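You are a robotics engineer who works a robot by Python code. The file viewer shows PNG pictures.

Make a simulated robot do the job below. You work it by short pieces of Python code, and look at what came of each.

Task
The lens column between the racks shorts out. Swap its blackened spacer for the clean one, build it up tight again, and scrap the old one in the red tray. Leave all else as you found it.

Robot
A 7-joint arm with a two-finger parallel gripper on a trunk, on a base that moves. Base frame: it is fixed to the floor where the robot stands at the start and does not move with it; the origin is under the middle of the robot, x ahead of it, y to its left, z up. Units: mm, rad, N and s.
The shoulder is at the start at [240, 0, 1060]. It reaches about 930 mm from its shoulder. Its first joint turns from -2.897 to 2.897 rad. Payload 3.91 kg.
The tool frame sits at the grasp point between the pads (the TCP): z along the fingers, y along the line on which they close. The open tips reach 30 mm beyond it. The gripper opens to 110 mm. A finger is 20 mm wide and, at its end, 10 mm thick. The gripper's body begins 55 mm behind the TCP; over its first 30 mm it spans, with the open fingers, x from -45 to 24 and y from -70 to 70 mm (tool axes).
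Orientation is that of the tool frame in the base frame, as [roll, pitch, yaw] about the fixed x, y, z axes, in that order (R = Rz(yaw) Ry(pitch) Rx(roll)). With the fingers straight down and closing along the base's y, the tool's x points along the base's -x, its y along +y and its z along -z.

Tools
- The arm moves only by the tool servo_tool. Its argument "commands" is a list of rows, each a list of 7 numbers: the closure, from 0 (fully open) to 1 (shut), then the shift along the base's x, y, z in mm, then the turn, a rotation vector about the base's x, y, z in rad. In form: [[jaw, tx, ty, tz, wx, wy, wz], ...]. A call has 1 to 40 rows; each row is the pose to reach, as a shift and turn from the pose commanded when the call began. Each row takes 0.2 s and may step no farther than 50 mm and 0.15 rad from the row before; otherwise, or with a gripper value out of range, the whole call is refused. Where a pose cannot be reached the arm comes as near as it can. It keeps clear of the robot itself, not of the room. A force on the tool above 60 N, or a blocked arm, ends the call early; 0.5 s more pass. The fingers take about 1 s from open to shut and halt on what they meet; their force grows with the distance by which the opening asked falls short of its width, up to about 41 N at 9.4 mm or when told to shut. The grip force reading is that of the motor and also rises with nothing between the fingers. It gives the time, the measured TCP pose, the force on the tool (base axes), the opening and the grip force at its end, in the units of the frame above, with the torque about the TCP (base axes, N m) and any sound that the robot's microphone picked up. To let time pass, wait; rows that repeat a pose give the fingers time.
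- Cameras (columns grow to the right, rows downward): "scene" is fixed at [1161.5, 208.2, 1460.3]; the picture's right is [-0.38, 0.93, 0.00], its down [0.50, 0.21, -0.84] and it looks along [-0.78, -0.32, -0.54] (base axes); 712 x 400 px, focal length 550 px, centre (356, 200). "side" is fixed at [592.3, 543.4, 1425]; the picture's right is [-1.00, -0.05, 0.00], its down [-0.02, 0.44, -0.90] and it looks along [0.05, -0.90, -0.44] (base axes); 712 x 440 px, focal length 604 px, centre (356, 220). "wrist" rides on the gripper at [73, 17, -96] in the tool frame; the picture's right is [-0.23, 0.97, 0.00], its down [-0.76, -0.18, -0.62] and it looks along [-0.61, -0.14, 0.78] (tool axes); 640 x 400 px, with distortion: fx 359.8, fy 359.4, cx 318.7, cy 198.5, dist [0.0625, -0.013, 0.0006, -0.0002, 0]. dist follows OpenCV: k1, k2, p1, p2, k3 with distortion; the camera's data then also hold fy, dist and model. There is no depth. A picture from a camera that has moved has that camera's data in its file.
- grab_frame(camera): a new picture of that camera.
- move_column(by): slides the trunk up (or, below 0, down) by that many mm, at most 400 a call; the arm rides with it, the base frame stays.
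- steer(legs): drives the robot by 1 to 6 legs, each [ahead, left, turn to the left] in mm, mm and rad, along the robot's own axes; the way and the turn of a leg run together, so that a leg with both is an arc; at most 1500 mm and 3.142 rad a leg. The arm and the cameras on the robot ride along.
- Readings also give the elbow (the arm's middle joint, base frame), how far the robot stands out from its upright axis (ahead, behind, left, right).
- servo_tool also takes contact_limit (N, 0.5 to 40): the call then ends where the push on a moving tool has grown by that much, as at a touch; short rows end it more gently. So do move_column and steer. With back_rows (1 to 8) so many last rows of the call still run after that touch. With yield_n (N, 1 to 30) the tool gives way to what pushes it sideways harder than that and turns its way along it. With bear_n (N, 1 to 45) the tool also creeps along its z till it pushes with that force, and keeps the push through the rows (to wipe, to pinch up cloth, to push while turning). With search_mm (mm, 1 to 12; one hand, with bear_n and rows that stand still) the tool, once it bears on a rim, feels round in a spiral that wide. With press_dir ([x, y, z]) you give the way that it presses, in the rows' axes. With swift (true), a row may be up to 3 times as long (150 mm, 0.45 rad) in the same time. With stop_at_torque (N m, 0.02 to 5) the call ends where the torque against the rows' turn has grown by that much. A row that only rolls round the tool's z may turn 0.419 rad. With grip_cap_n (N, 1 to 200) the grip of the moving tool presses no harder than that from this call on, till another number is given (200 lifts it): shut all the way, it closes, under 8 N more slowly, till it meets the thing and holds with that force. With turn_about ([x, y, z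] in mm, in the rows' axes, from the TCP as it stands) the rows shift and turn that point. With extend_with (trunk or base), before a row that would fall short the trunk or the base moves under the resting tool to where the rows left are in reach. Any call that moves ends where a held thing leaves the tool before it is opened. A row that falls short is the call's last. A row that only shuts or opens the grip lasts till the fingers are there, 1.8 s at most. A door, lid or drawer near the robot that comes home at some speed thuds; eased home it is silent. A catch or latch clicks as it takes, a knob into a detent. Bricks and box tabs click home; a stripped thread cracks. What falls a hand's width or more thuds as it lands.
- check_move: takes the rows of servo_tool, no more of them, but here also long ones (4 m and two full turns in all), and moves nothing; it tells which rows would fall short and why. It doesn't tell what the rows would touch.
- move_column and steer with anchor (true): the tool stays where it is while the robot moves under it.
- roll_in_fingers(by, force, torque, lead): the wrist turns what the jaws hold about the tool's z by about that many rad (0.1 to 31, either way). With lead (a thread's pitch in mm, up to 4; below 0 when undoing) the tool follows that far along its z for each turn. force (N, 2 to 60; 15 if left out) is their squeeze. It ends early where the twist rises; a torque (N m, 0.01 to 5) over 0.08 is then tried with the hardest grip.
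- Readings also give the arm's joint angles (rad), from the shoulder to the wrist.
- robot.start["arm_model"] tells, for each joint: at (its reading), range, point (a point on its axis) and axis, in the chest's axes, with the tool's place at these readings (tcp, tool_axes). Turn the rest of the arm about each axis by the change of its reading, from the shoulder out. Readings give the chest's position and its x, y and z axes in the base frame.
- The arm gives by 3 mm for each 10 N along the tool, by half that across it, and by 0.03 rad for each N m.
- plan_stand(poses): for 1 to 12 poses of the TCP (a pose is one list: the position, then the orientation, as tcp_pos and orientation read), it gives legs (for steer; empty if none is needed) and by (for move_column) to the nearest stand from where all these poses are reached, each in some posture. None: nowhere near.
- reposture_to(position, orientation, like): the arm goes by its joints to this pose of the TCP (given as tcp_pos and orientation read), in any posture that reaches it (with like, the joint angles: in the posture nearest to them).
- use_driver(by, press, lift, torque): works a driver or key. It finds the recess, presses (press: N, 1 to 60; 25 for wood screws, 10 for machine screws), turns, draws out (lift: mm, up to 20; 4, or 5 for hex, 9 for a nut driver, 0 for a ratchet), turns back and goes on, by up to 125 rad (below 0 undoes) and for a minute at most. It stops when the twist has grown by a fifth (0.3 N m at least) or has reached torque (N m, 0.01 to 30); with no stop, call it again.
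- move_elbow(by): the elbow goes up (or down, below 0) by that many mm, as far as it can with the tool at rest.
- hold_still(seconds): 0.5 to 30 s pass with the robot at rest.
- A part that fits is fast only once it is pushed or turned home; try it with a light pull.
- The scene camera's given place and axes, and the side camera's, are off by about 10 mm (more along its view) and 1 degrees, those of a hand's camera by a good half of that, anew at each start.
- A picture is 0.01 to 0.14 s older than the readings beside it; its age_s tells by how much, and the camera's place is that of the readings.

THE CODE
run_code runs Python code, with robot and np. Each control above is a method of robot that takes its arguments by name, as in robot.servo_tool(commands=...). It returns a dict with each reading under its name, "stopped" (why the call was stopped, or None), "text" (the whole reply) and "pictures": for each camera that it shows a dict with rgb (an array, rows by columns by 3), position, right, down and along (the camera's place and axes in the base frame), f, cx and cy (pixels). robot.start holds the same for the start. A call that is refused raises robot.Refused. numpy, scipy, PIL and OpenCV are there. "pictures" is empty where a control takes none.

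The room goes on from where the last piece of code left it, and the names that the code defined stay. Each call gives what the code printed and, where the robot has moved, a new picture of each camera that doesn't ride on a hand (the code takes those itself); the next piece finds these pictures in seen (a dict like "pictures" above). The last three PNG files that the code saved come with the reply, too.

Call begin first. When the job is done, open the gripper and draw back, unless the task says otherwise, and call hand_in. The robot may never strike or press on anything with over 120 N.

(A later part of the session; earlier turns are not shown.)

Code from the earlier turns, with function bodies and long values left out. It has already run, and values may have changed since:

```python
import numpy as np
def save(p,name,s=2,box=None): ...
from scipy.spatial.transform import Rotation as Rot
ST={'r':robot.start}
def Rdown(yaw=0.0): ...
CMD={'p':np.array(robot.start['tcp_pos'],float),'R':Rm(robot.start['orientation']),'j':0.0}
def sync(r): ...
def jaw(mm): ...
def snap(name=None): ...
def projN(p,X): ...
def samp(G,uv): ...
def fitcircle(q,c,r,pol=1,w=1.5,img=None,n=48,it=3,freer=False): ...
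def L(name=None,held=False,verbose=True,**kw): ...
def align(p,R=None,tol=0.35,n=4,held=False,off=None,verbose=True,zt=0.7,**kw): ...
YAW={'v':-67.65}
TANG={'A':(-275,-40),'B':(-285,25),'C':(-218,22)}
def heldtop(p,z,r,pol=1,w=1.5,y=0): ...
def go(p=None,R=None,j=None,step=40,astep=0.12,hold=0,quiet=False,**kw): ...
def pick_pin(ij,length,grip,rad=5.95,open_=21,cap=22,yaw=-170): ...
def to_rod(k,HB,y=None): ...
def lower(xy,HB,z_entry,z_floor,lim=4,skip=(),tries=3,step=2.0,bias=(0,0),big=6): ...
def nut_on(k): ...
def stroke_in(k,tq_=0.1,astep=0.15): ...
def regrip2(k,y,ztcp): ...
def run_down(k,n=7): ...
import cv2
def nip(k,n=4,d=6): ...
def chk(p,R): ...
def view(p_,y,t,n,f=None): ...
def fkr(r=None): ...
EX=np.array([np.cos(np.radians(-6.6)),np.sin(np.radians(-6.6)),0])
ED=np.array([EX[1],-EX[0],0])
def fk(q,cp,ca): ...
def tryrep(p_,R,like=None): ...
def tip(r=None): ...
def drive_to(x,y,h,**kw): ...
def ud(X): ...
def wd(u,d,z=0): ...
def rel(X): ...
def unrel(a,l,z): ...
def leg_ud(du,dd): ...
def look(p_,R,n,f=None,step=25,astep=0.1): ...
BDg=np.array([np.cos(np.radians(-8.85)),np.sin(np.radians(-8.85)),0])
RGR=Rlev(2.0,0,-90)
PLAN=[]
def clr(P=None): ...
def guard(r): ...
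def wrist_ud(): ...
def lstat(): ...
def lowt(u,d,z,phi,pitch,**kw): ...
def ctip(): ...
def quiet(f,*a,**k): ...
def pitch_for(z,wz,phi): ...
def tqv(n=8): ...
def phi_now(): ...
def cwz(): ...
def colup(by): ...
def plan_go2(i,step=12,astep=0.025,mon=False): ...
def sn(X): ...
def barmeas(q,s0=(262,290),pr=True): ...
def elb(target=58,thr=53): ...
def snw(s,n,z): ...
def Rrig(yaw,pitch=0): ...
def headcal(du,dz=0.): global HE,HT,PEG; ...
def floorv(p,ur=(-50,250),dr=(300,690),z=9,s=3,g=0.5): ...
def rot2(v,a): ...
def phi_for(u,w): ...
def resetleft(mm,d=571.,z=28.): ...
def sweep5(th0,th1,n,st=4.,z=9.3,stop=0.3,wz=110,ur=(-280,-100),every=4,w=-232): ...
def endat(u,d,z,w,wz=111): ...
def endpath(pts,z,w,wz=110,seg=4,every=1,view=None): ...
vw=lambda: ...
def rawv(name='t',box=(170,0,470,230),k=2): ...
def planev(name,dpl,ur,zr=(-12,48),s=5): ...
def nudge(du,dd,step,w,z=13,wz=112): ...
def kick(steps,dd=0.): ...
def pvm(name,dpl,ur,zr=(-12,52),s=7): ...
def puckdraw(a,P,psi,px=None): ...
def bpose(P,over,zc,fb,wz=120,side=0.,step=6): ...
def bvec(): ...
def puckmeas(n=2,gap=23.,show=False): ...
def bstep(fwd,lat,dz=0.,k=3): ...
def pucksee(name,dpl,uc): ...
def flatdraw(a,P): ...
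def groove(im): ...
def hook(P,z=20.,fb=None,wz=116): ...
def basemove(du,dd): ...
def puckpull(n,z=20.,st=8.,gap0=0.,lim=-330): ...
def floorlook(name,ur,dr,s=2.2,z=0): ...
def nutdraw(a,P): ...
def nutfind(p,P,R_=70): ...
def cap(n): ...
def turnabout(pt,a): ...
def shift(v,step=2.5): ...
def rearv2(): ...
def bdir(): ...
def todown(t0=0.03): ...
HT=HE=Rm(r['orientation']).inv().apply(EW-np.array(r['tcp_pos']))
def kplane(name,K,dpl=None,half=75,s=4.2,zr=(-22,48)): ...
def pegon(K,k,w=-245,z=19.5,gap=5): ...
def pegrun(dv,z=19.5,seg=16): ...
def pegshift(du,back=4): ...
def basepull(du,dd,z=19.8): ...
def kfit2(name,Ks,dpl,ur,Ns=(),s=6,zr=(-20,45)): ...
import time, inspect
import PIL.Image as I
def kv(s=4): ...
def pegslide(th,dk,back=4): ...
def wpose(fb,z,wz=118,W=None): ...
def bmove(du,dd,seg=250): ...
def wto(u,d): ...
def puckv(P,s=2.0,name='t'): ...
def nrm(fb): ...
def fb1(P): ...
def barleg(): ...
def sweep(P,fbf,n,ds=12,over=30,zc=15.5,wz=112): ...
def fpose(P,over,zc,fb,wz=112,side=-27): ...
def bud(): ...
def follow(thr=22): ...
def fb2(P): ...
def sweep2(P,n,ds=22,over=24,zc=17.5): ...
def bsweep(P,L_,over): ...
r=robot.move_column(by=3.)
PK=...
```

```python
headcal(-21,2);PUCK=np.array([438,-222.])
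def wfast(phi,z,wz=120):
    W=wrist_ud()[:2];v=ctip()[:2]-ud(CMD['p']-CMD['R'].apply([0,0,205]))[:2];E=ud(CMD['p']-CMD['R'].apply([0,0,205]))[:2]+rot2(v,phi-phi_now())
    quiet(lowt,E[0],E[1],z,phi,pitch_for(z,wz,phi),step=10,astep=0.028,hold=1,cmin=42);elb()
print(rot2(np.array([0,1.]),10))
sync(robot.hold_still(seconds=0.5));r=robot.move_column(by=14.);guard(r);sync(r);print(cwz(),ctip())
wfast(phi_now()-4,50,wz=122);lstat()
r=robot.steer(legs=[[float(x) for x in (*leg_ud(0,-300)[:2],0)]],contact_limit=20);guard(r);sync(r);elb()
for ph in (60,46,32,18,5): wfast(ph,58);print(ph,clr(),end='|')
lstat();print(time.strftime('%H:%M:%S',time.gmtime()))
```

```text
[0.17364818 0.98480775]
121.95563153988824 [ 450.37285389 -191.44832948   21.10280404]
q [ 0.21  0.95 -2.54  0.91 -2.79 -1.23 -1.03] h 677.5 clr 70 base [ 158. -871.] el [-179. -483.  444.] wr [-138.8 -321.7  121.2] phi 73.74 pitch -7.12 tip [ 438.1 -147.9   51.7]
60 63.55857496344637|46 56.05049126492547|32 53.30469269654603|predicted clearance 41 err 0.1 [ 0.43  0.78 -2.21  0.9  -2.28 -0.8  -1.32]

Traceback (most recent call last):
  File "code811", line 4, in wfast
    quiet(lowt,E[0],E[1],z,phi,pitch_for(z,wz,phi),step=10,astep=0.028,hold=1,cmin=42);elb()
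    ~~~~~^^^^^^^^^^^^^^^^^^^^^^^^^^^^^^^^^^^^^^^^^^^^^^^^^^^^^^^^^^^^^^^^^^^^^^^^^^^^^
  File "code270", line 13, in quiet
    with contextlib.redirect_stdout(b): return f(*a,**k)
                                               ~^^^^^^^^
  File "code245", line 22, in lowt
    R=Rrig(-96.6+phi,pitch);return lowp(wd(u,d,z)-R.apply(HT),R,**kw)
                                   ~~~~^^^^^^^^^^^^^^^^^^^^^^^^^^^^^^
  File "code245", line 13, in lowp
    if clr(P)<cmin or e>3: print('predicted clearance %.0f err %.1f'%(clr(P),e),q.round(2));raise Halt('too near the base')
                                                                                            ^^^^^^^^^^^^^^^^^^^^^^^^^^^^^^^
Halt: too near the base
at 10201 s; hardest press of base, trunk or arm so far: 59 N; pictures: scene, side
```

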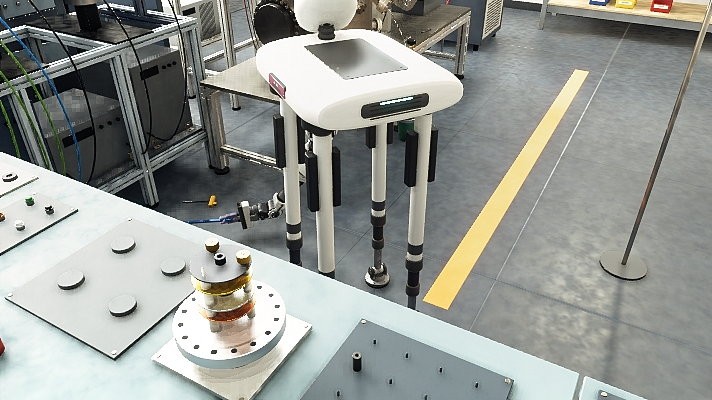

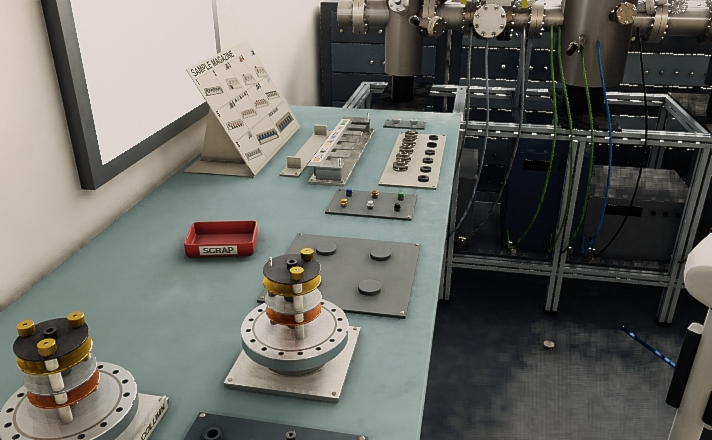

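```python
quiet(colup,90)
r=robot.steer(legs=[[float(x) for x in (*leg_ud(0,-320)[:2],0)]]);guard(r);sync(r)
quiet(colup,1160-ST['r']['chest position'][2]) if 1160-ST['r']['chest position'][2]<=400 else (quiet(colup,400),quiet(colup,1160-ST['r']['chest position'][2]))
ROLL=0;hd=np.degrees(ST['r']['robot x, y, heading'][2])
r=go(unrel(745,251,580),Rrig(hd+33.8,-5.5),step=10,astep=0.028,hold=1,quiet=True);guard(r);lstat()
r=robot.move_elbow(by=float(902-fkr()[0][3][2]));guard(r);ST['r']=r
drive_to(-430,200,-85)
for i in range(9,-1,-1): plan_go2(i,step=10)
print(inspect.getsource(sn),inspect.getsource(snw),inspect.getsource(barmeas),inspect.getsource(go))
I.fromarray(rawv()).save('k2.png')
```

```text
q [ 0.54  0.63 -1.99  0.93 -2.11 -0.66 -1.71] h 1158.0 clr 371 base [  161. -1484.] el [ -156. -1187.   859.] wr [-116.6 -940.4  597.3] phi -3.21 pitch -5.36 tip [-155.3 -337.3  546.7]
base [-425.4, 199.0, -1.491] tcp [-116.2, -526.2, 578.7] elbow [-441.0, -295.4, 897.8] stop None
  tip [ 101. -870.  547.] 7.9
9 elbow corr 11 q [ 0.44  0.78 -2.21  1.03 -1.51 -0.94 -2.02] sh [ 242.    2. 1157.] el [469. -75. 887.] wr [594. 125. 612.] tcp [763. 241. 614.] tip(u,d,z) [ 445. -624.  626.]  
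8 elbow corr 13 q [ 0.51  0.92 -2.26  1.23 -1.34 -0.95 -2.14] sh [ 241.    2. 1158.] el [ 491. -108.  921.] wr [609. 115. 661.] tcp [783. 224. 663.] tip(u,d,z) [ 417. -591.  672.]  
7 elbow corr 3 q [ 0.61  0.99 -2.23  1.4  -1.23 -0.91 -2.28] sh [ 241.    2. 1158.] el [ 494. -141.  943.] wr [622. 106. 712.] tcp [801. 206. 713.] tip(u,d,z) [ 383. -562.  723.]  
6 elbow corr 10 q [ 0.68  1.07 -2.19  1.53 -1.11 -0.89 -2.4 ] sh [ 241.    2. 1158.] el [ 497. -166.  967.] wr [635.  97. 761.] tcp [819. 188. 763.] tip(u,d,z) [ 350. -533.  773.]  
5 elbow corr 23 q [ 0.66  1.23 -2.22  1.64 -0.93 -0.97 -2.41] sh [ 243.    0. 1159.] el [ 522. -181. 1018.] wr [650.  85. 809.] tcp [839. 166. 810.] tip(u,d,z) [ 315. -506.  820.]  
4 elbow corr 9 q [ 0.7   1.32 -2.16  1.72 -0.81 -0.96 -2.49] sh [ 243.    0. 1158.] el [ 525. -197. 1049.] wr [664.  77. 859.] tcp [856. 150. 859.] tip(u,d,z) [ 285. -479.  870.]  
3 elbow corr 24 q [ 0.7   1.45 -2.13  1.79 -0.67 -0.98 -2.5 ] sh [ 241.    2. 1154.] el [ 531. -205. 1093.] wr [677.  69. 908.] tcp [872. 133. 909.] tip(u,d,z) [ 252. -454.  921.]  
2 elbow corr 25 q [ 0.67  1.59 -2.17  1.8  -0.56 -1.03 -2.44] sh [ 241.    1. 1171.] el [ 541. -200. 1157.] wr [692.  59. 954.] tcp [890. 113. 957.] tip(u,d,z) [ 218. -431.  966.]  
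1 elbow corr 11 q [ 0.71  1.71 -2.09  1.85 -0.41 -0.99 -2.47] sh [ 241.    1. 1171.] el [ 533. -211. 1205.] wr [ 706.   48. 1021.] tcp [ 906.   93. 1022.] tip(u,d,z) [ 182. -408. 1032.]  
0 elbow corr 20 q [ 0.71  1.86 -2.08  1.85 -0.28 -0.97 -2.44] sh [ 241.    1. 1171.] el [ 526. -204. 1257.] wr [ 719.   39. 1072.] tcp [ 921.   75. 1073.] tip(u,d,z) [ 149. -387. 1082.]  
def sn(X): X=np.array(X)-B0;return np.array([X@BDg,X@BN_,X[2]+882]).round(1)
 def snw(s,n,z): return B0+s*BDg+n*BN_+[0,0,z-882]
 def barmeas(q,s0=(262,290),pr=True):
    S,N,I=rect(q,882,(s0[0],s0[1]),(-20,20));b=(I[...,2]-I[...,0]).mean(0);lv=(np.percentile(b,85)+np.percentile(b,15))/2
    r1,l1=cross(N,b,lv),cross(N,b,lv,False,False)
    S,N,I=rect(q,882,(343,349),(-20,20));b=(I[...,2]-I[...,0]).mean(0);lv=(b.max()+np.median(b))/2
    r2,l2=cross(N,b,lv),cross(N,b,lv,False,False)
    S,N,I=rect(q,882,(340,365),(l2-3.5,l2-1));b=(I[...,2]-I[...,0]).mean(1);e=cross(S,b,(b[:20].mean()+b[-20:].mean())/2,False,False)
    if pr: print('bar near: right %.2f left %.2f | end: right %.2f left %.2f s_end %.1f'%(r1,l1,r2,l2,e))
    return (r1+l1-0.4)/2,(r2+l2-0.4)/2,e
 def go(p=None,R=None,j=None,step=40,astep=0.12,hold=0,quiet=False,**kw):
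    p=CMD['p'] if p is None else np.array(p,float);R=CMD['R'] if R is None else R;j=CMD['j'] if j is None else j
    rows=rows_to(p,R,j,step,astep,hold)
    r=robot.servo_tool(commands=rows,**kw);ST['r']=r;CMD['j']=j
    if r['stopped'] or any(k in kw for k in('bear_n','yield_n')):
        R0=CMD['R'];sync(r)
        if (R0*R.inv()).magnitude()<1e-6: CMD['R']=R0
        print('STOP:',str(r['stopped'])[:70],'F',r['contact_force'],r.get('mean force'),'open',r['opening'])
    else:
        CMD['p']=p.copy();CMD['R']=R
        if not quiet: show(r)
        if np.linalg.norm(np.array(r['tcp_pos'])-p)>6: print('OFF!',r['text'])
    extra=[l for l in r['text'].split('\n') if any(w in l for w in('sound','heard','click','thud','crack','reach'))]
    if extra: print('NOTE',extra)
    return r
at 10244 s; hardest press of base, trunk or arm so far: 59 N; pictures: scene, side, k2.png
```

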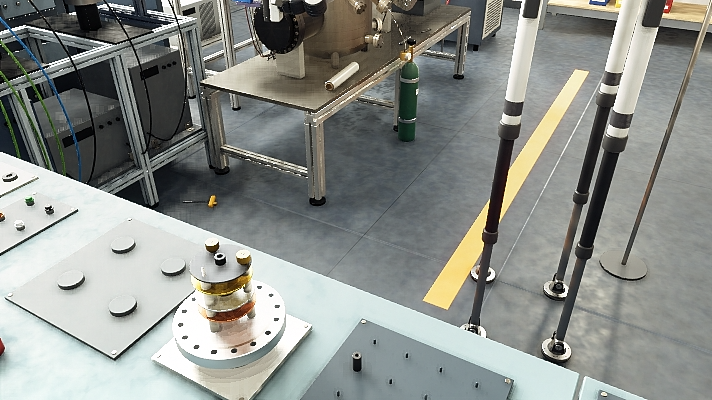

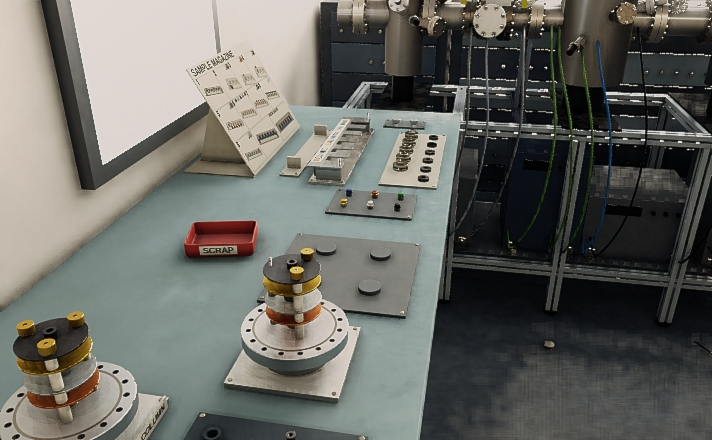

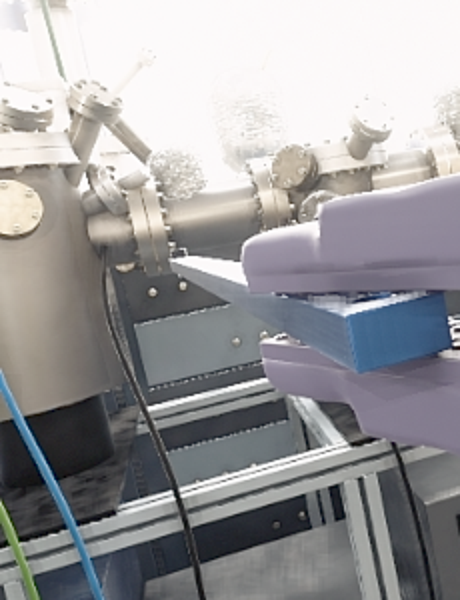

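```python
drive_to(-552,-129,-17);drive_to(-517,-244,-8.3,contact_limit=15)
bd=(HE-np.array([5,0,8.]));bd/=np.linalg.norm(bd);v=RGR.apply(bd);print(v,BDg,HE,sn(tip()),sn(ST['r']['tcp_pos']))
ax_=np.cross(v,BDg);RPL=Rot.from_rotvec(ax_/np.linalg.norm(ax_)*np.arcsin(np.linalg.norm(ax_)))*RGR
PPL=snw(360,0,878)-RPL.apply(HE);print(sn(PPL),np.degrees((RPL*RGR.inv()).as_rotvec()))
if chk(PPL+[0,0,170],RPL):
    guard(go(PPL+[0,0,170],RPL,step=10,astep=0.025,hold=1,quiet=True));quiet(colup,-140);print(sn(tip()),sn(ST['r']['tcp_pos']),tqv(1))
p=robot.grab_frame(camera='side')['pictures']['side']; save(p,'k.png',s=4,box=(230,200,520,350)); I.fromarray(rawv()).save('k2.png')
```

```text
base [-543.3, -127.9, -0.28] tcp [359.0, -310.9, 1072.5] elbow [-96.7, -471.4, 1254.1] stop None
  tip [ 734. -469. 1082.] 7.9
base [-520.8, -244.7, -0.141] tcp [401.9, -303.9, 1070.4] elbow [-26.7, -524.6, 1255.2] stop None
  tip [ 795. -410. 1080.] 7.9
[ 0.96123821 -0.27529319  0.01532208] [ 0.9880945  -0.15384817  0.        ] [-118.88662979    6.14956948  389.70512087] [ 337.8  -49.6 1079.7] [ -67.2   -5.5 1070.4]
[-47.4  -7.2 878.1] [0.13541651 0.86971664 7.13085413]
[358.   -0.3 911.1] [-49.4  -7.5 911.5] [ 0.251 -0.02  -0.072]
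at 10255 s; hardest press of base, trunk or arm so far: 59 N; pictures: scene, side, k.png, k2.png
```

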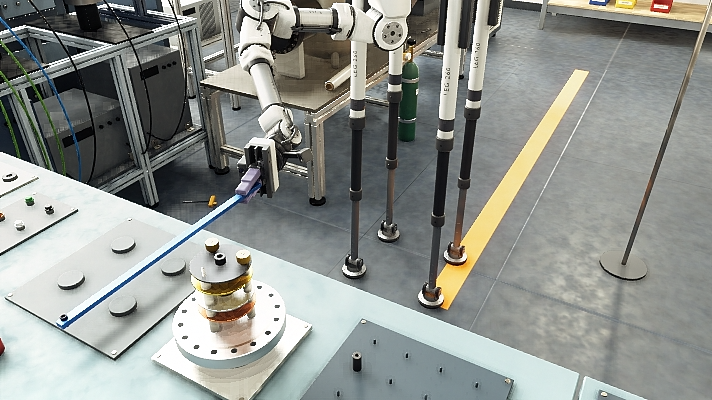

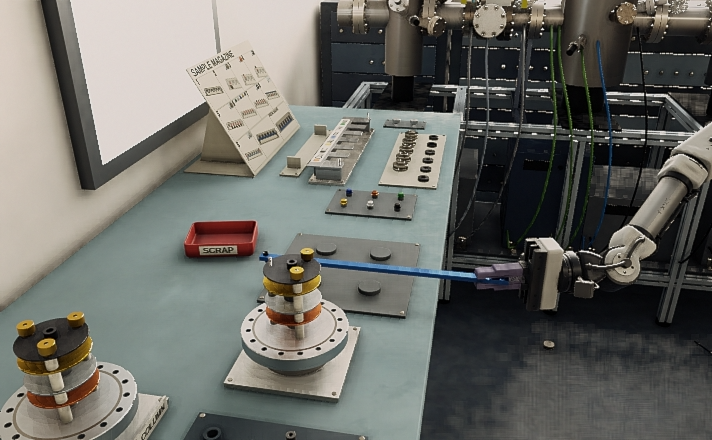

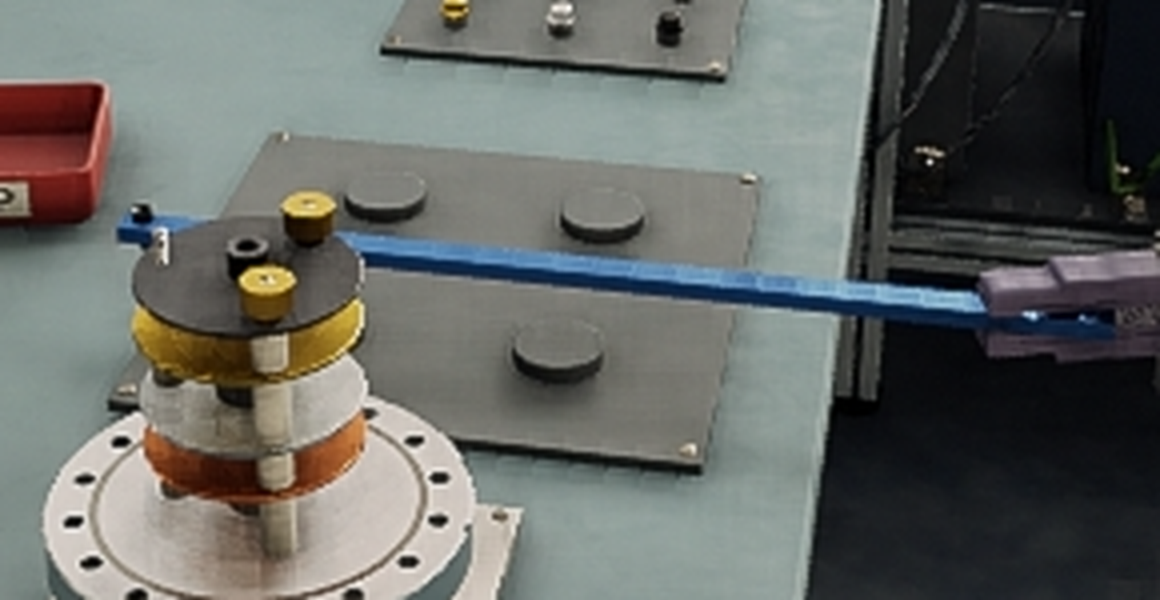

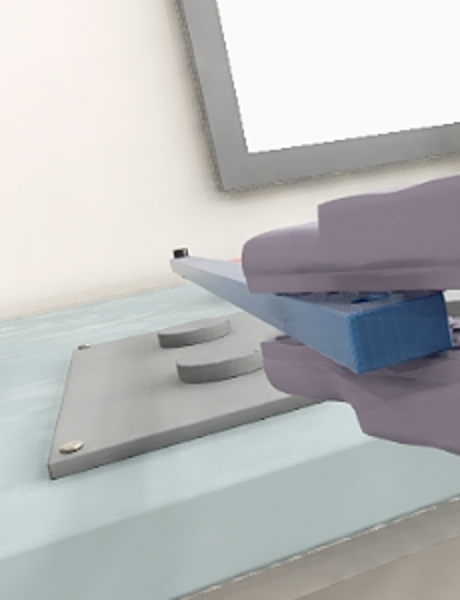

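```python
dz=884-ST['r']['tcp_pos'][2];guard(go(CMD['p']+[0,0,dz],step=5,hold=1,quiet=True))
for i in range(8):
    guard(go(CMD['p']+[0,0,-1.3],step=2,hold=1,quiet=True));t=tqv(1);print(sn(ST['r']['tcp_pos']),sn(tip()),t)
    if t[0]<0.08: break
p=robot.grab_frame(camera='scene')['pictures']['scene'];save(p,'k.png',s=4,box=(0,170,300,380))
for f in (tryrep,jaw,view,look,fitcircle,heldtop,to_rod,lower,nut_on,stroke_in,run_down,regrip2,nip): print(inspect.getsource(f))
```

```text
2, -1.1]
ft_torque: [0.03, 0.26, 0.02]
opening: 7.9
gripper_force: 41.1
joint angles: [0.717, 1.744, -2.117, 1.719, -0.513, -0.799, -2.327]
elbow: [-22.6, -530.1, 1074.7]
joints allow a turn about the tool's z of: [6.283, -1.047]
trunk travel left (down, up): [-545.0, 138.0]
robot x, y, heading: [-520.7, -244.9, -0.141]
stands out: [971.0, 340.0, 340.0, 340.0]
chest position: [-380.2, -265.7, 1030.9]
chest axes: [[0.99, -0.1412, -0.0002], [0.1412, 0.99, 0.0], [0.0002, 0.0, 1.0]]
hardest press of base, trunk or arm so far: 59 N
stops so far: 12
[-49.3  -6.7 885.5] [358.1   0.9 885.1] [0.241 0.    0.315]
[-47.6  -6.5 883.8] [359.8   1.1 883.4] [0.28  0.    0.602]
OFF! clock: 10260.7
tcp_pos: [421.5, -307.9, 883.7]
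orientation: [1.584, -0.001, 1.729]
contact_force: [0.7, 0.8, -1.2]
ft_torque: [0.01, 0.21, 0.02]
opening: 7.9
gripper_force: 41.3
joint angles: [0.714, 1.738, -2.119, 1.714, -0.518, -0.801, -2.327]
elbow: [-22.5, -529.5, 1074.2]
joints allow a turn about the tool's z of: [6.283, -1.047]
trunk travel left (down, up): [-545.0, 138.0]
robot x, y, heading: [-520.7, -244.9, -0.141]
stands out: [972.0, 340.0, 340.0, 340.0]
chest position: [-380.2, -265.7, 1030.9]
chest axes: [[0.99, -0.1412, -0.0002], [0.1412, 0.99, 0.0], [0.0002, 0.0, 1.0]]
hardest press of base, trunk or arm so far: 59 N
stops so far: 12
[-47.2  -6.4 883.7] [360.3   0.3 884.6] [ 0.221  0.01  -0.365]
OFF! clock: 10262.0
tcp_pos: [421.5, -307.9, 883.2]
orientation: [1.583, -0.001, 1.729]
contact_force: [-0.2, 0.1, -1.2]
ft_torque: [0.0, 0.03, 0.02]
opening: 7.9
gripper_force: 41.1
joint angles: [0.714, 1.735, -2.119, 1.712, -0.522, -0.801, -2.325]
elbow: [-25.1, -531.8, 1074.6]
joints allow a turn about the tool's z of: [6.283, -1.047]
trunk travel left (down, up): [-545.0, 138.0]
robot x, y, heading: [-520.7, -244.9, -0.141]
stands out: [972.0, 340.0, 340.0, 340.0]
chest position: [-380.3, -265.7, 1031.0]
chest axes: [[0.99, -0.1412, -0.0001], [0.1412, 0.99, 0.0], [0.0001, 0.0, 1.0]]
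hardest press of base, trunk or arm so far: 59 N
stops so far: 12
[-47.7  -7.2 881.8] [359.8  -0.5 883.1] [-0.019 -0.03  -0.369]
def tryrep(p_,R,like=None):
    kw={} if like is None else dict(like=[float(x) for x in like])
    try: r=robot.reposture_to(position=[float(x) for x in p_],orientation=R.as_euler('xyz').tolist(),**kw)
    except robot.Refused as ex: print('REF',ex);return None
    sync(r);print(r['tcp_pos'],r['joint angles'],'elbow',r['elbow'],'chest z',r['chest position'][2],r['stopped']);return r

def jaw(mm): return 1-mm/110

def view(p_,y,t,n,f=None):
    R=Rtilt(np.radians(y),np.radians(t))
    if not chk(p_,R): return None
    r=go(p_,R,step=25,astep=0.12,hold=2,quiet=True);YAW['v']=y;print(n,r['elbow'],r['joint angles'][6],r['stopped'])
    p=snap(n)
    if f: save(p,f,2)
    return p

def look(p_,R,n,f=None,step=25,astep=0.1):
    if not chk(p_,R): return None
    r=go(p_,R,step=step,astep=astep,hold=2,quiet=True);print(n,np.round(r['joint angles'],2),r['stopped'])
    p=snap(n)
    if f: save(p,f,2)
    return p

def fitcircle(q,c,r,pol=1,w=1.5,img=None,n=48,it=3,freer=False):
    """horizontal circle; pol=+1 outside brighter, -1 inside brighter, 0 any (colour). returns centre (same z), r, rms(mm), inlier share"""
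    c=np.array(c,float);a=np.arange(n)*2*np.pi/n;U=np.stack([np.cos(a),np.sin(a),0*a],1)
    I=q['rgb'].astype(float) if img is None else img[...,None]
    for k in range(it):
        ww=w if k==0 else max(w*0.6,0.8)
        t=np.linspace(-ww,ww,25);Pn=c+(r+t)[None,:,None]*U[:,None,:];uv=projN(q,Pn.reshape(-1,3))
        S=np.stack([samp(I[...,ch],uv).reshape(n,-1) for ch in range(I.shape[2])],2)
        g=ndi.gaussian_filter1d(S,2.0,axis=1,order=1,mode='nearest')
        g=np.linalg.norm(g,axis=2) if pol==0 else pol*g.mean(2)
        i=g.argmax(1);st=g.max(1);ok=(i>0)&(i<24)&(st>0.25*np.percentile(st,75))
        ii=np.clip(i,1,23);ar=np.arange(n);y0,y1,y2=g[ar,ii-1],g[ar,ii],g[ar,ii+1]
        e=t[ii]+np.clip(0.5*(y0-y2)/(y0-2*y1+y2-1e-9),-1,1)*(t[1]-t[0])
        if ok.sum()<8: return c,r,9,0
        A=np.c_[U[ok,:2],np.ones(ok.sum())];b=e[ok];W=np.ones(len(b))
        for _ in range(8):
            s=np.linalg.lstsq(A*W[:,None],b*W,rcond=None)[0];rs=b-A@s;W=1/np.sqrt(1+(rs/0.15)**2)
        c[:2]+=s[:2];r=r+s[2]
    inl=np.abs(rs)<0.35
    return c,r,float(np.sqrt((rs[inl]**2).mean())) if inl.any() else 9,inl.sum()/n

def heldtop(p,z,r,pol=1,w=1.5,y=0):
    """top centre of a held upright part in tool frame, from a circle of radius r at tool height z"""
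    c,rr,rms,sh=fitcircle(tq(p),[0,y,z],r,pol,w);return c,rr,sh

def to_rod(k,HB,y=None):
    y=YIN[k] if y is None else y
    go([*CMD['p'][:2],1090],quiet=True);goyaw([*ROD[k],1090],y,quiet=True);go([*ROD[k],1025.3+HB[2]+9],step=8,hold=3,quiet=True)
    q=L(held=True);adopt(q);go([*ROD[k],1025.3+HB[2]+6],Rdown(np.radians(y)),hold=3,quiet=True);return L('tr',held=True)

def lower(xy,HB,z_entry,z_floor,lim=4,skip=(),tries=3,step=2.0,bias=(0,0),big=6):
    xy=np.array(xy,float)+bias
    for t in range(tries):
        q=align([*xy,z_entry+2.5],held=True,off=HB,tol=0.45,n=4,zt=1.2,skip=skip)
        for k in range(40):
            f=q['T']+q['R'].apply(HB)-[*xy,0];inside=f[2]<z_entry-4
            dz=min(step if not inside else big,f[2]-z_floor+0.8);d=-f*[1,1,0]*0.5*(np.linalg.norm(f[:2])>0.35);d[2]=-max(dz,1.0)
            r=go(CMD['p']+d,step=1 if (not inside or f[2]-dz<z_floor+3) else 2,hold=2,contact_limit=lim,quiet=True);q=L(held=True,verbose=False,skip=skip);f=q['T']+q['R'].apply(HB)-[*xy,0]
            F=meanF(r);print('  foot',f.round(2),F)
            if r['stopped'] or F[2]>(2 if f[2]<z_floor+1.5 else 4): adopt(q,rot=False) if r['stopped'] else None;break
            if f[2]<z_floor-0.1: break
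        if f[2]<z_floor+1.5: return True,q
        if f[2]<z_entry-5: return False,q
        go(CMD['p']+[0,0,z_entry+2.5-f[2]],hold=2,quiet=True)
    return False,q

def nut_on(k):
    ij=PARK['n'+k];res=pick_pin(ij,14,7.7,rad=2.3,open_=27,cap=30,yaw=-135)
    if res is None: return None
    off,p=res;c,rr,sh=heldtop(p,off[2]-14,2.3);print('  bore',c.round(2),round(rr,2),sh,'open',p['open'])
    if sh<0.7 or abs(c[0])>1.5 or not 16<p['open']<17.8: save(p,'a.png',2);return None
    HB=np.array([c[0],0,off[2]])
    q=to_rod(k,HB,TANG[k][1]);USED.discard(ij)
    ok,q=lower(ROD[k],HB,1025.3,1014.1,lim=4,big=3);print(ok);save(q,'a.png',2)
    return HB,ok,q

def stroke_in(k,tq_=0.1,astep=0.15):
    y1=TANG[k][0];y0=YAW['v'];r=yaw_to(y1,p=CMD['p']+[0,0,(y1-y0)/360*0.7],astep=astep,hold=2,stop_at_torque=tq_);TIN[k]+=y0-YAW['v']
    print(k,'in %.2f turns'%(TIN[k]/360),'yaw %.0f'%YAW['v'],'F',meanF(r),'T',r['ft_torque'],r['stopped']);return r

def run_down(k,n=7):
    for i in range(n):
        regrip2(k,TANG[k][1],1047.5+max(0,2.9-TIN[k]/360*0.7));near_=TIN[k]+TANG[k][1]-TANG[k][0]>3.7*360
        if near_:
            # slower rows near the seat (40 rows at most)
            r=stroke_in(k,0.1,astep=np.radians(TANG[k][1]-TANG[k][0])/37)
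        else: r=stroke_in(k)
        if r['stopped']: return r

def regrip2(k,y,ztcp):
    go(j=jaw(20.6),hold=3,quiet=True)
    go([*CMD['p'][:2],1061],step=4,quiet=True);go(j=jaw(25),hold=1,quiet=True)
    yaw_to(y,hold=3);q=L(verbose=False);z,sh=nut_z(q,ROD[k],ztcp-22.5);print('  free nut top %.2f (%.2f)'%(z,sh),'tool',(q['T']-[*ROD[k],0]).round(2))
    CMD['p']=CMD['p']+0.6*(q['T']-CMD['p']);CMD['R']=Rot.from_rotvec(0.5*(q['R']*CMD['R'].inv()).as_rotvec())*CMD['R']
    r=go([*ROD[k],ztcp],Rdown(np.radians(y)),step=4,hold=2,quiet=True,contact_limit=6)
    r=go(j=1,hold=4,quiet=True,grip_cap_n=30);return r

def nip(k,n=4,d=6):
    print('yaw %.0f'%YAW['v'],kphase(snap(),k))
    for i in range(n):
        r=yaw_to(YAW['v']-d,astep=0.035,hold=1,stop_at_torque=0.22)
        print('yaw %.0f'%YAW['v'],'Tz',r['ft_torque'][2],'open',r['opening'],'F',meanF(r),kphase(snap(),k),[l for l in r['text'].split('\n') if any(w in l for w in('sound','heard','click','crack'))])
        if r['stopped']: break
at 10263 s; hardest press of base, trunk or arm so far: 59 N; pictures: scene, side, k.png
```

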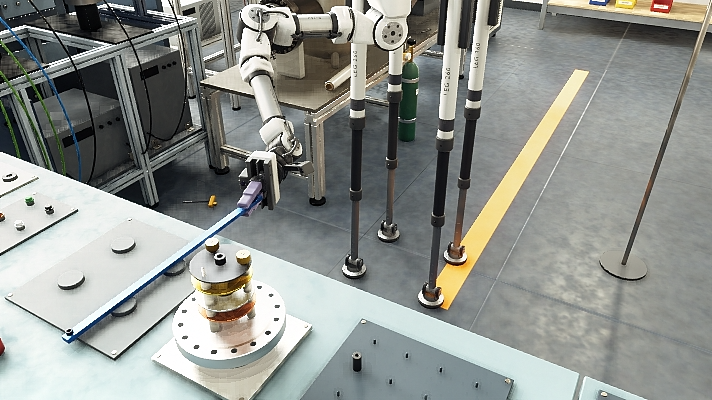

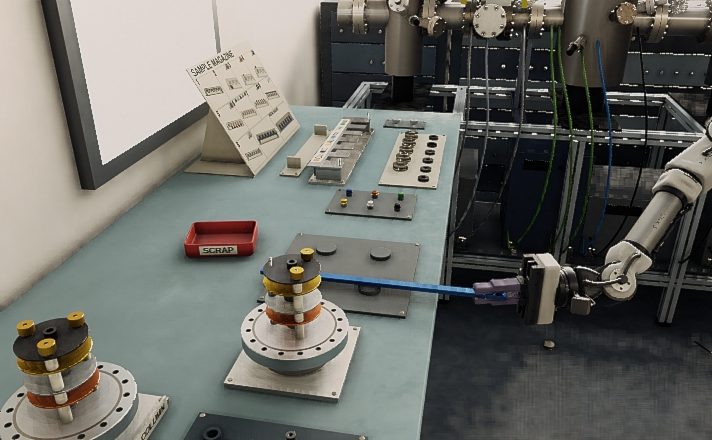

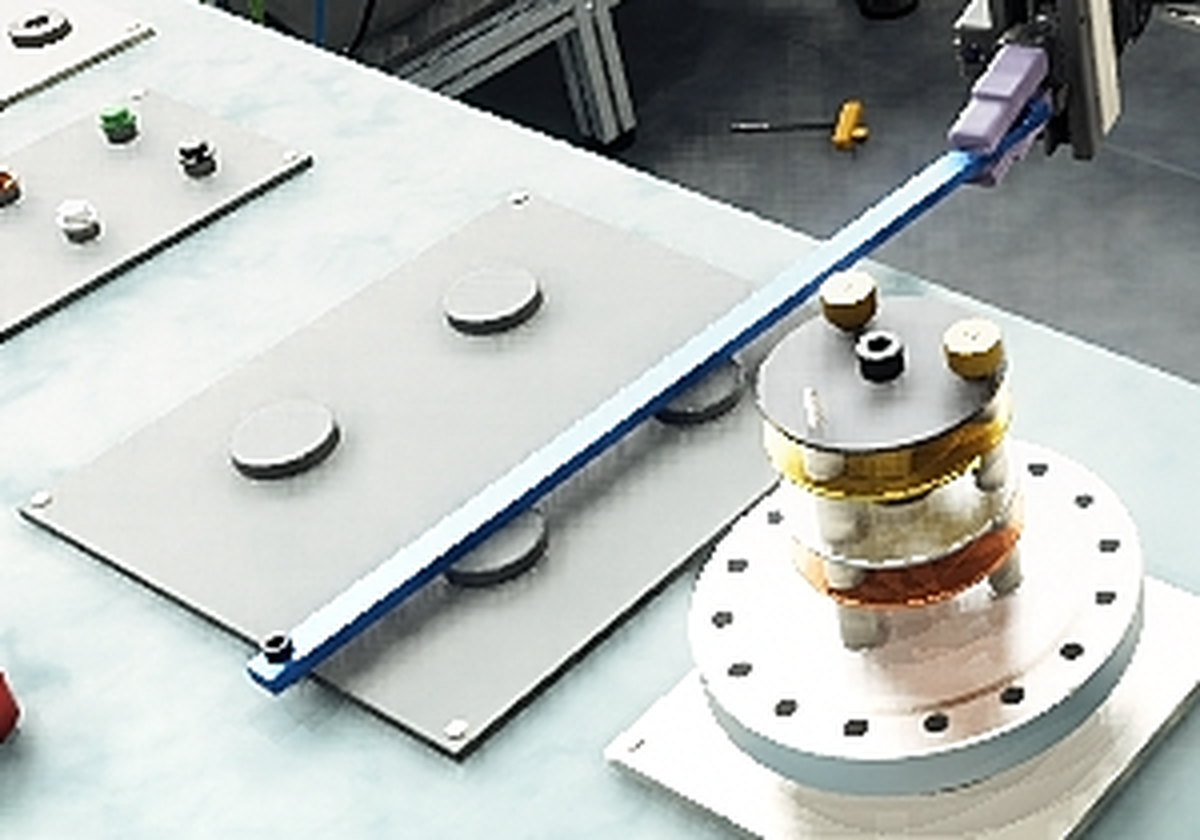

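```python
quiet(go,CMD['p']+[0,0,-1.5],step=2,hold=1,quiet=True)
quiet(go,j=jaw(14),hold=4,quiet=True);quiet(go,j=jaw(28),hold=3,quiet=True);print(tqv(1),ST['r']['opening'])
r=quiet(go,CMD['p']-RPL.apply([0,0,1.])*85,step=8,hold=1,quiet=True);guard(r)
quiet(colup,1160-ST['r']['chest position'][2])
p=robot.grab_frame(camera='scene')['pictures']['scene'];save(p,'k.png',s=3,box=(0,170,300,380))
quiet(drive_to,-400,-150,-70)
QF=np.array([0.34,0.85,-2.3,1.0,-2.04,0.68,-1.37]);r=ST['r'];P_,A_,t_,M_=fk(QF,r['chest position'],r['chest axes']);hd=np.degrees(r['robot x, y, heading'][2])
print(rel(t_),M_.round(2),rel(P_[3]),hd,r['chest position']);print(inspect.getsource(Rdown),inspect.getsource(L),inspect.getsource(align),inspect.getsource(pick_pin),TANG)
```

```text
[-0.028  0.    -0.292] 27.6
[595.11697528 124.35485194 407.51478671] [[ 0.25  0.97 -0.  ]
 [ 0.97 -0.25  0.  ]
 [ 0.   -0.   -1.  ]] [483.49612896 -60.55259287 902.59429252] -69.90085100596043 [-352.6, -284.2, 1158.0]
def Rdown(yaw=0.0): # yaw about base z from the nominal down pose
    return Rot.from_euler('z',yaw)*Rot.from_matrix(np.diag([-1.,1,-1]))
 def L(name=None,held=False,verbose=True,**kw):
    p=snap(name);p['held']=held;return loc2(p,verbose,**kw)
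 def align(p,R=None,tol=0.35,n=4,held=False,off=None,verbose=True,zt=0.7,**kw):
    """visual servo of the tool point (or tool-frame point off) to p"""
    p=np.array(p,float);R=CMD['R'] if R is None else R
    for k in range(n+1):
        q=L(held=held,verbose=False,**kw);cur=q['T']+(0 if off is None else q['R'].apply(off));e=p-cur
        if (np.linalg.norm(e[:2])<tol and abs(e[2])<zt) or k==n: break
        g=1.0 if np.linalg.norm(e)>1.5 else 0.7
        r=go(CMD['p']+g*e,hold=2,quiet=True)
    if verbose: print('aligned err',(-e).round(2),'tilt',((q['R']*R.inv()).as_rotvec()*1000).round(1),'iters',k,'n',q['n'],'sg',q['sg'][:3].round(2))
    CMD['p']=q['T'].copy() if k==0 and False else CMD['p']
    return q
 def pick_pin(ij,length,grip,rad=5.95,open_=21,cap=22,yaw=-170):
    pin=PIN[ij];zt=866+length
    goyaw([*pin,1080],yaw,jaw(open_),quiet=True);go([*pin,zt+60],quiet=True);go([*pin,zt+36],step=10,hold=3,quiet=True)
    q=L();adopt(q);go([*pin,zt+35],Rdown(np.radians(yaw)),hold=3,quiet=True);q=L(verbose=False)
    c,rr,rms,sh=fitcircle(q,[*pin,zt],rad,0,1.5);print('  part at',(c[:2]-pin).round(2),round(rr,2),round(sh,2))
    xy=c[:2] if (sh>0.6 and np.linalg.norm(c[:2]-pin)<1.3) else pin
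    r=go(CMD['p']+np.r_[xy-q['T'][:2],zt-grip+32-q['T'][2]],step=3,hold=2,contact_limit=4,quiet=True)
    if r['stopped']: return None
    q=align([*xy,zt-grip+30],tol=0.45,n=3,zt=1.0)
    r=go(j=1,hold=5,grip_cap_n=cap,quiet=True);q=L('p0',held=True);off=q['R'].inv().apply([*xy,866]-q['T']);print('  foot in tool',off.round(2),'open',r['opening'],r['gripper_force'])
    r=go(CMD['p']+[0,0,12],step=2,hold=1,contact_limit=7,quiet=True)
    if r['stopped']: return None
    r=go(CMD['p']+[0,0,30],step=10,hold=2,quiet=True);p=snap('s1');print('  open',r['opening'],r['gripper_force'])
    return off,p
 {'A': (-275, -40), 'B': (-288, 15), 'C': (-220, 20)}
at 10275 s; hardest press of base, trunk or arm so far: 59 N; pictures: scene, side, k.png
```

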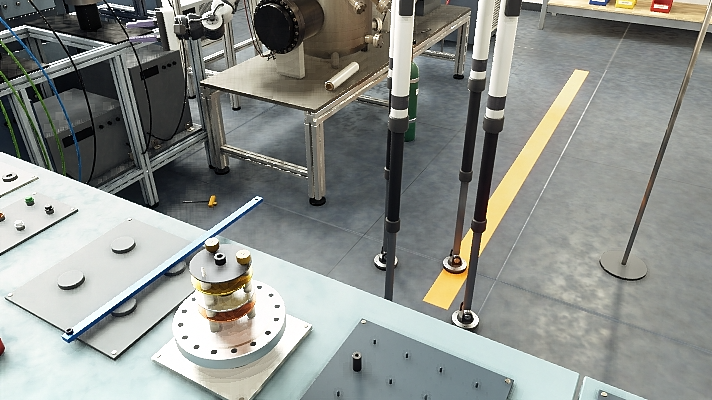

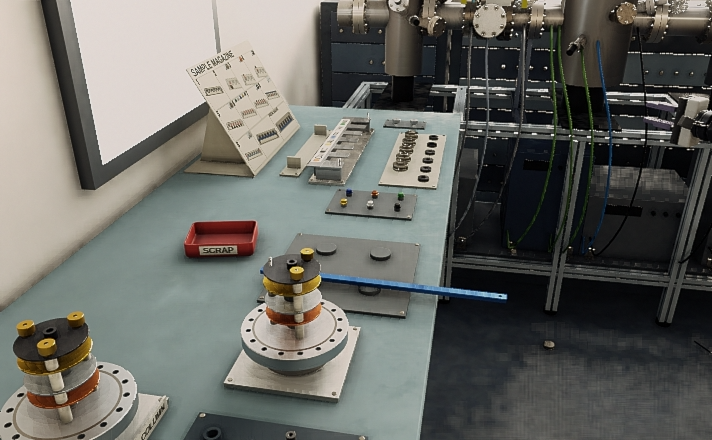

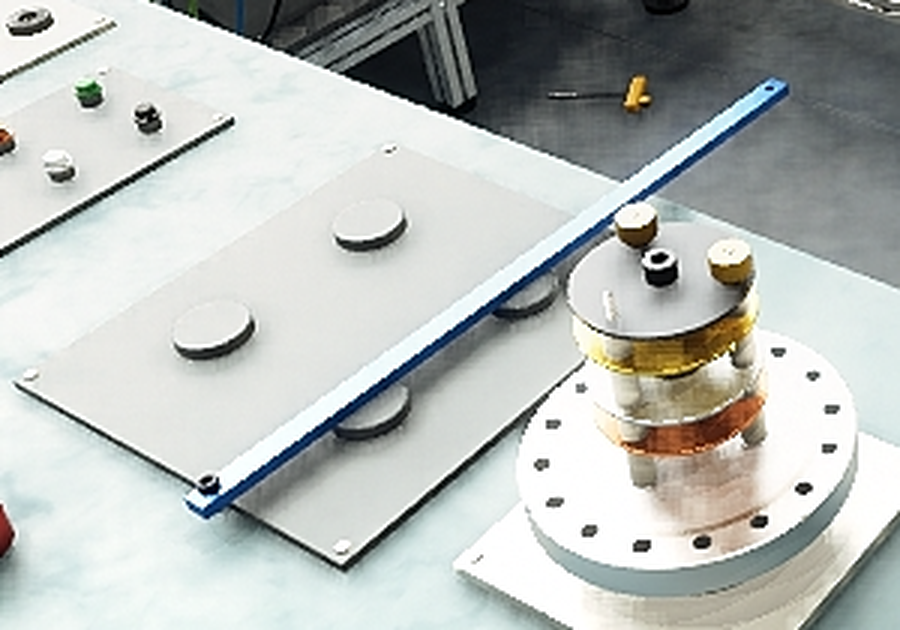

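```python
hd=np.degrees(ST['r']['robot x, y, heading'][2])
r=tryrep(unrel(595,124,410),Rdown(np.radians(hd-34.6)),like=QF);guard(r)
quiet(go,j=jaw(30),hold=1,quiet=True);quiet(colup,-240)
def basefor(Pud,h,off=(595,124)):
    w=wd(Pud[0],Pud[1],0)[:2];return w-Rot.from_euler('z',h,degrees=True).apply([*off,0])[:2]
b=basefor((-167,-243),-133);b0=b-250*ED[:2]
quiet(drive_to,b0[0],b0[1],-133);drive_to(b[0],b[1],-133,contact_limit=20)
hd=np.degrees(ST['r']['robot x, y, heading'][2]);YAW['v']=hd-34.6
YN=125.5-180-360+180+0  # tool x toward the nut's free side
print('q7',ST['r']['joint angles'],YAW['v'])
p=snap('f'); save(p,'k.png',2); a=floorv(p,ur=(-260,-40),dr=(-320,-80),z=14,s=3,g=0.8); I.fromarray(a).save('k2.png'); print(ud(ST['r']['tcp_pos']))
```

```text
[-78.3, -672.8, 411.5] [0.358, 0.859, -2.302, 1.026, -2.056, 0.691, -1.351] elbow [-292.8, -635.7, 904.6] chest z 1157.1 None
base [-309.0, -711.9, -2.325] tcp [-628.0, -1233.5, 169.8] elbow [-687.4, -1024.1, 666.4] stop None
  tip [ -743. -1264.  -220.] 29.8
q7 [0.349, 0.848, -2.295, 1.005, -2.049, 0.688, -1.368] -167.8126873679164
[-171.30381028 -236.37735632  169.8       ]
at 10291 s; hardest press of base, trunk or arm so far: 59 N; pictures: scene, side, k.png, k2.png
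```

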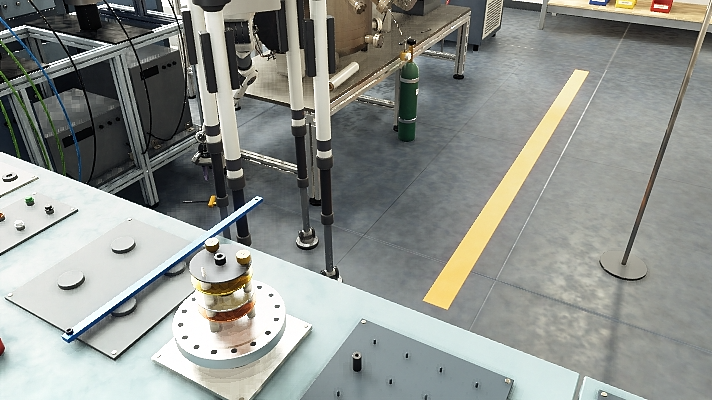

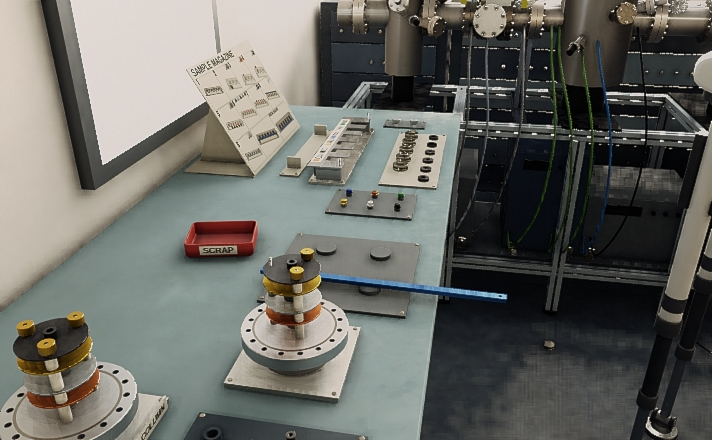

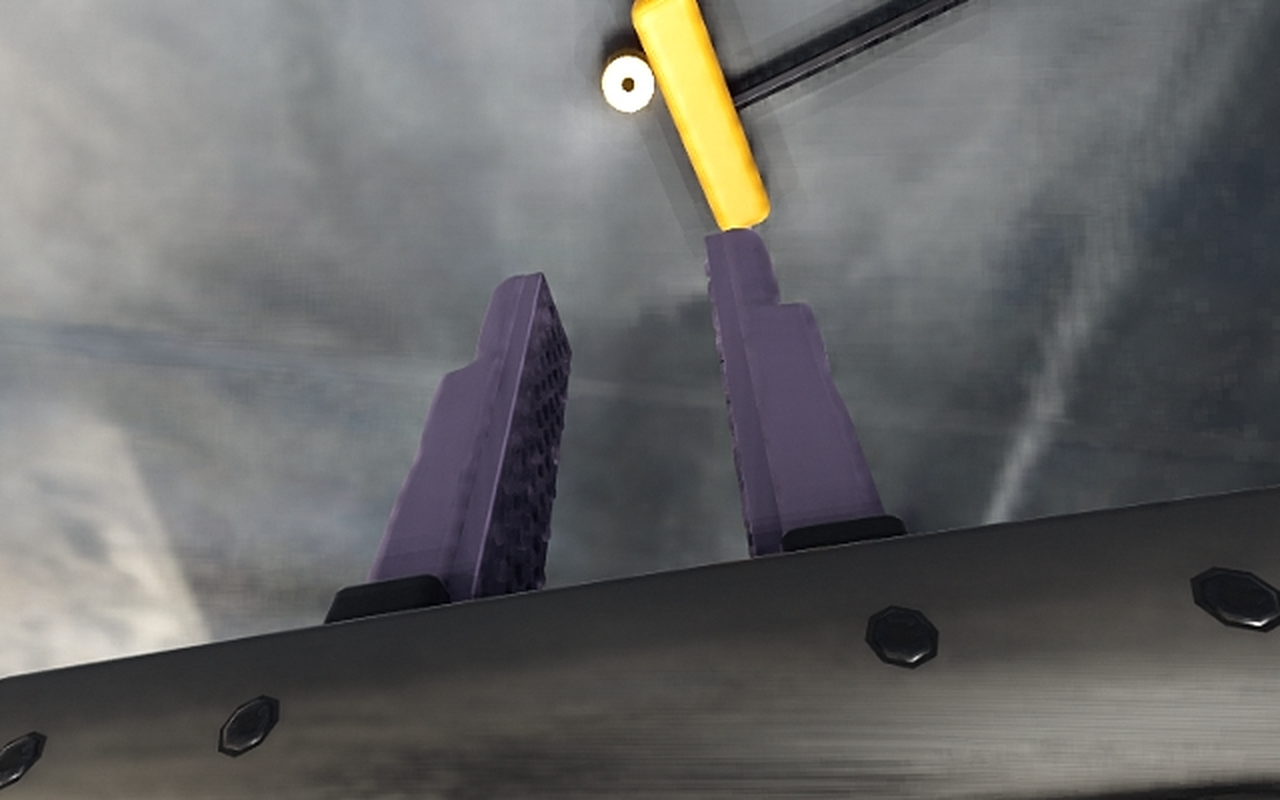

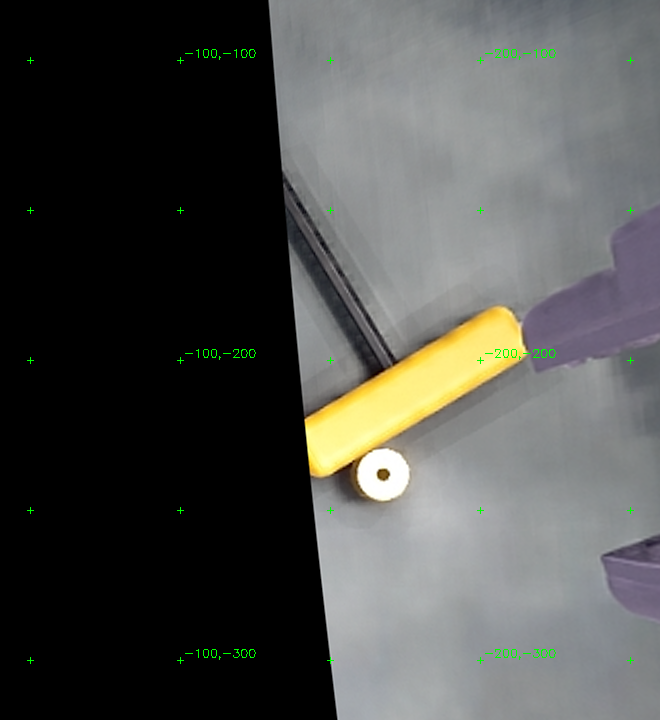

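```python
NW=wd(-167.7,-238.2,14);y=YAW['v']-77.8;sK=EX*np.sin(np.radians(31))+ED*np.cos(np.radians(31))
quiet(go,[*NW[:2],170],Rdown(np.radians(y)),j=jaw(27),step=10,astep=0.12,hold=1,quiet=True);YAW['v']=y
quiet(colup,-105);quiet(go,[*NW[:2],62],step=4,hold=3,quiet=True)
def fcirc(c,r,pol=1,w=4):
    p=snap('f');c1,r1,rms,sh=fitcircle(p,c,r,pol,w,it=4);c1,r1,rms,sh=fitcircle(p,c1,r,pol,1.2);print('circle',c1.round(2),'r %.2f sh %.2f'%(r1,sh),'tcp',ST['r']['tcp_pos']);return c1,p
def bright(p,c,r=16):
    g=np.arange(-r,r,0.25);X,Y=np.meshgrid(g,g);uv=projN(p,np.c_[X.ravel()+c[0],Y.ravel()+c[1],np.full(X.size,c[2])]);im=np.stack([samp(p['rgb'][...,k].astype(float),uv) for k in range(3)],1).reshape(*X.shape,3)
    im=cv2.resize(im.astype(np.uint8),None,fx=4,fy=4);n=im.shape[0]//2;cv2.circle(im,(n,n),int(2.3*16),(255,0,0),1);cv2.circle(im,(n,n),9*16,(255,0,0),1);return im
c,p=fcirc(NW,2.3,1,2.2);I.fromarray(bright(p,c)).save('k2.png');save(p,'k.png',1.5);print(ST['r']['joint angles'],clr())
```

```text
circle [ -623.29 -1231.58    14.  ] r 2.33 sh 1.00 tcp [-623.1, -1232.9, 61.9]
[0.517, 0.656, -2.021, 0.995, -2.328, 0.859, -0.185] 94.07983551770272
at 10298 s; hardest press of base, trunk or arm so far: 59 N; pictures: scene, side, k2.png, k.png
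```

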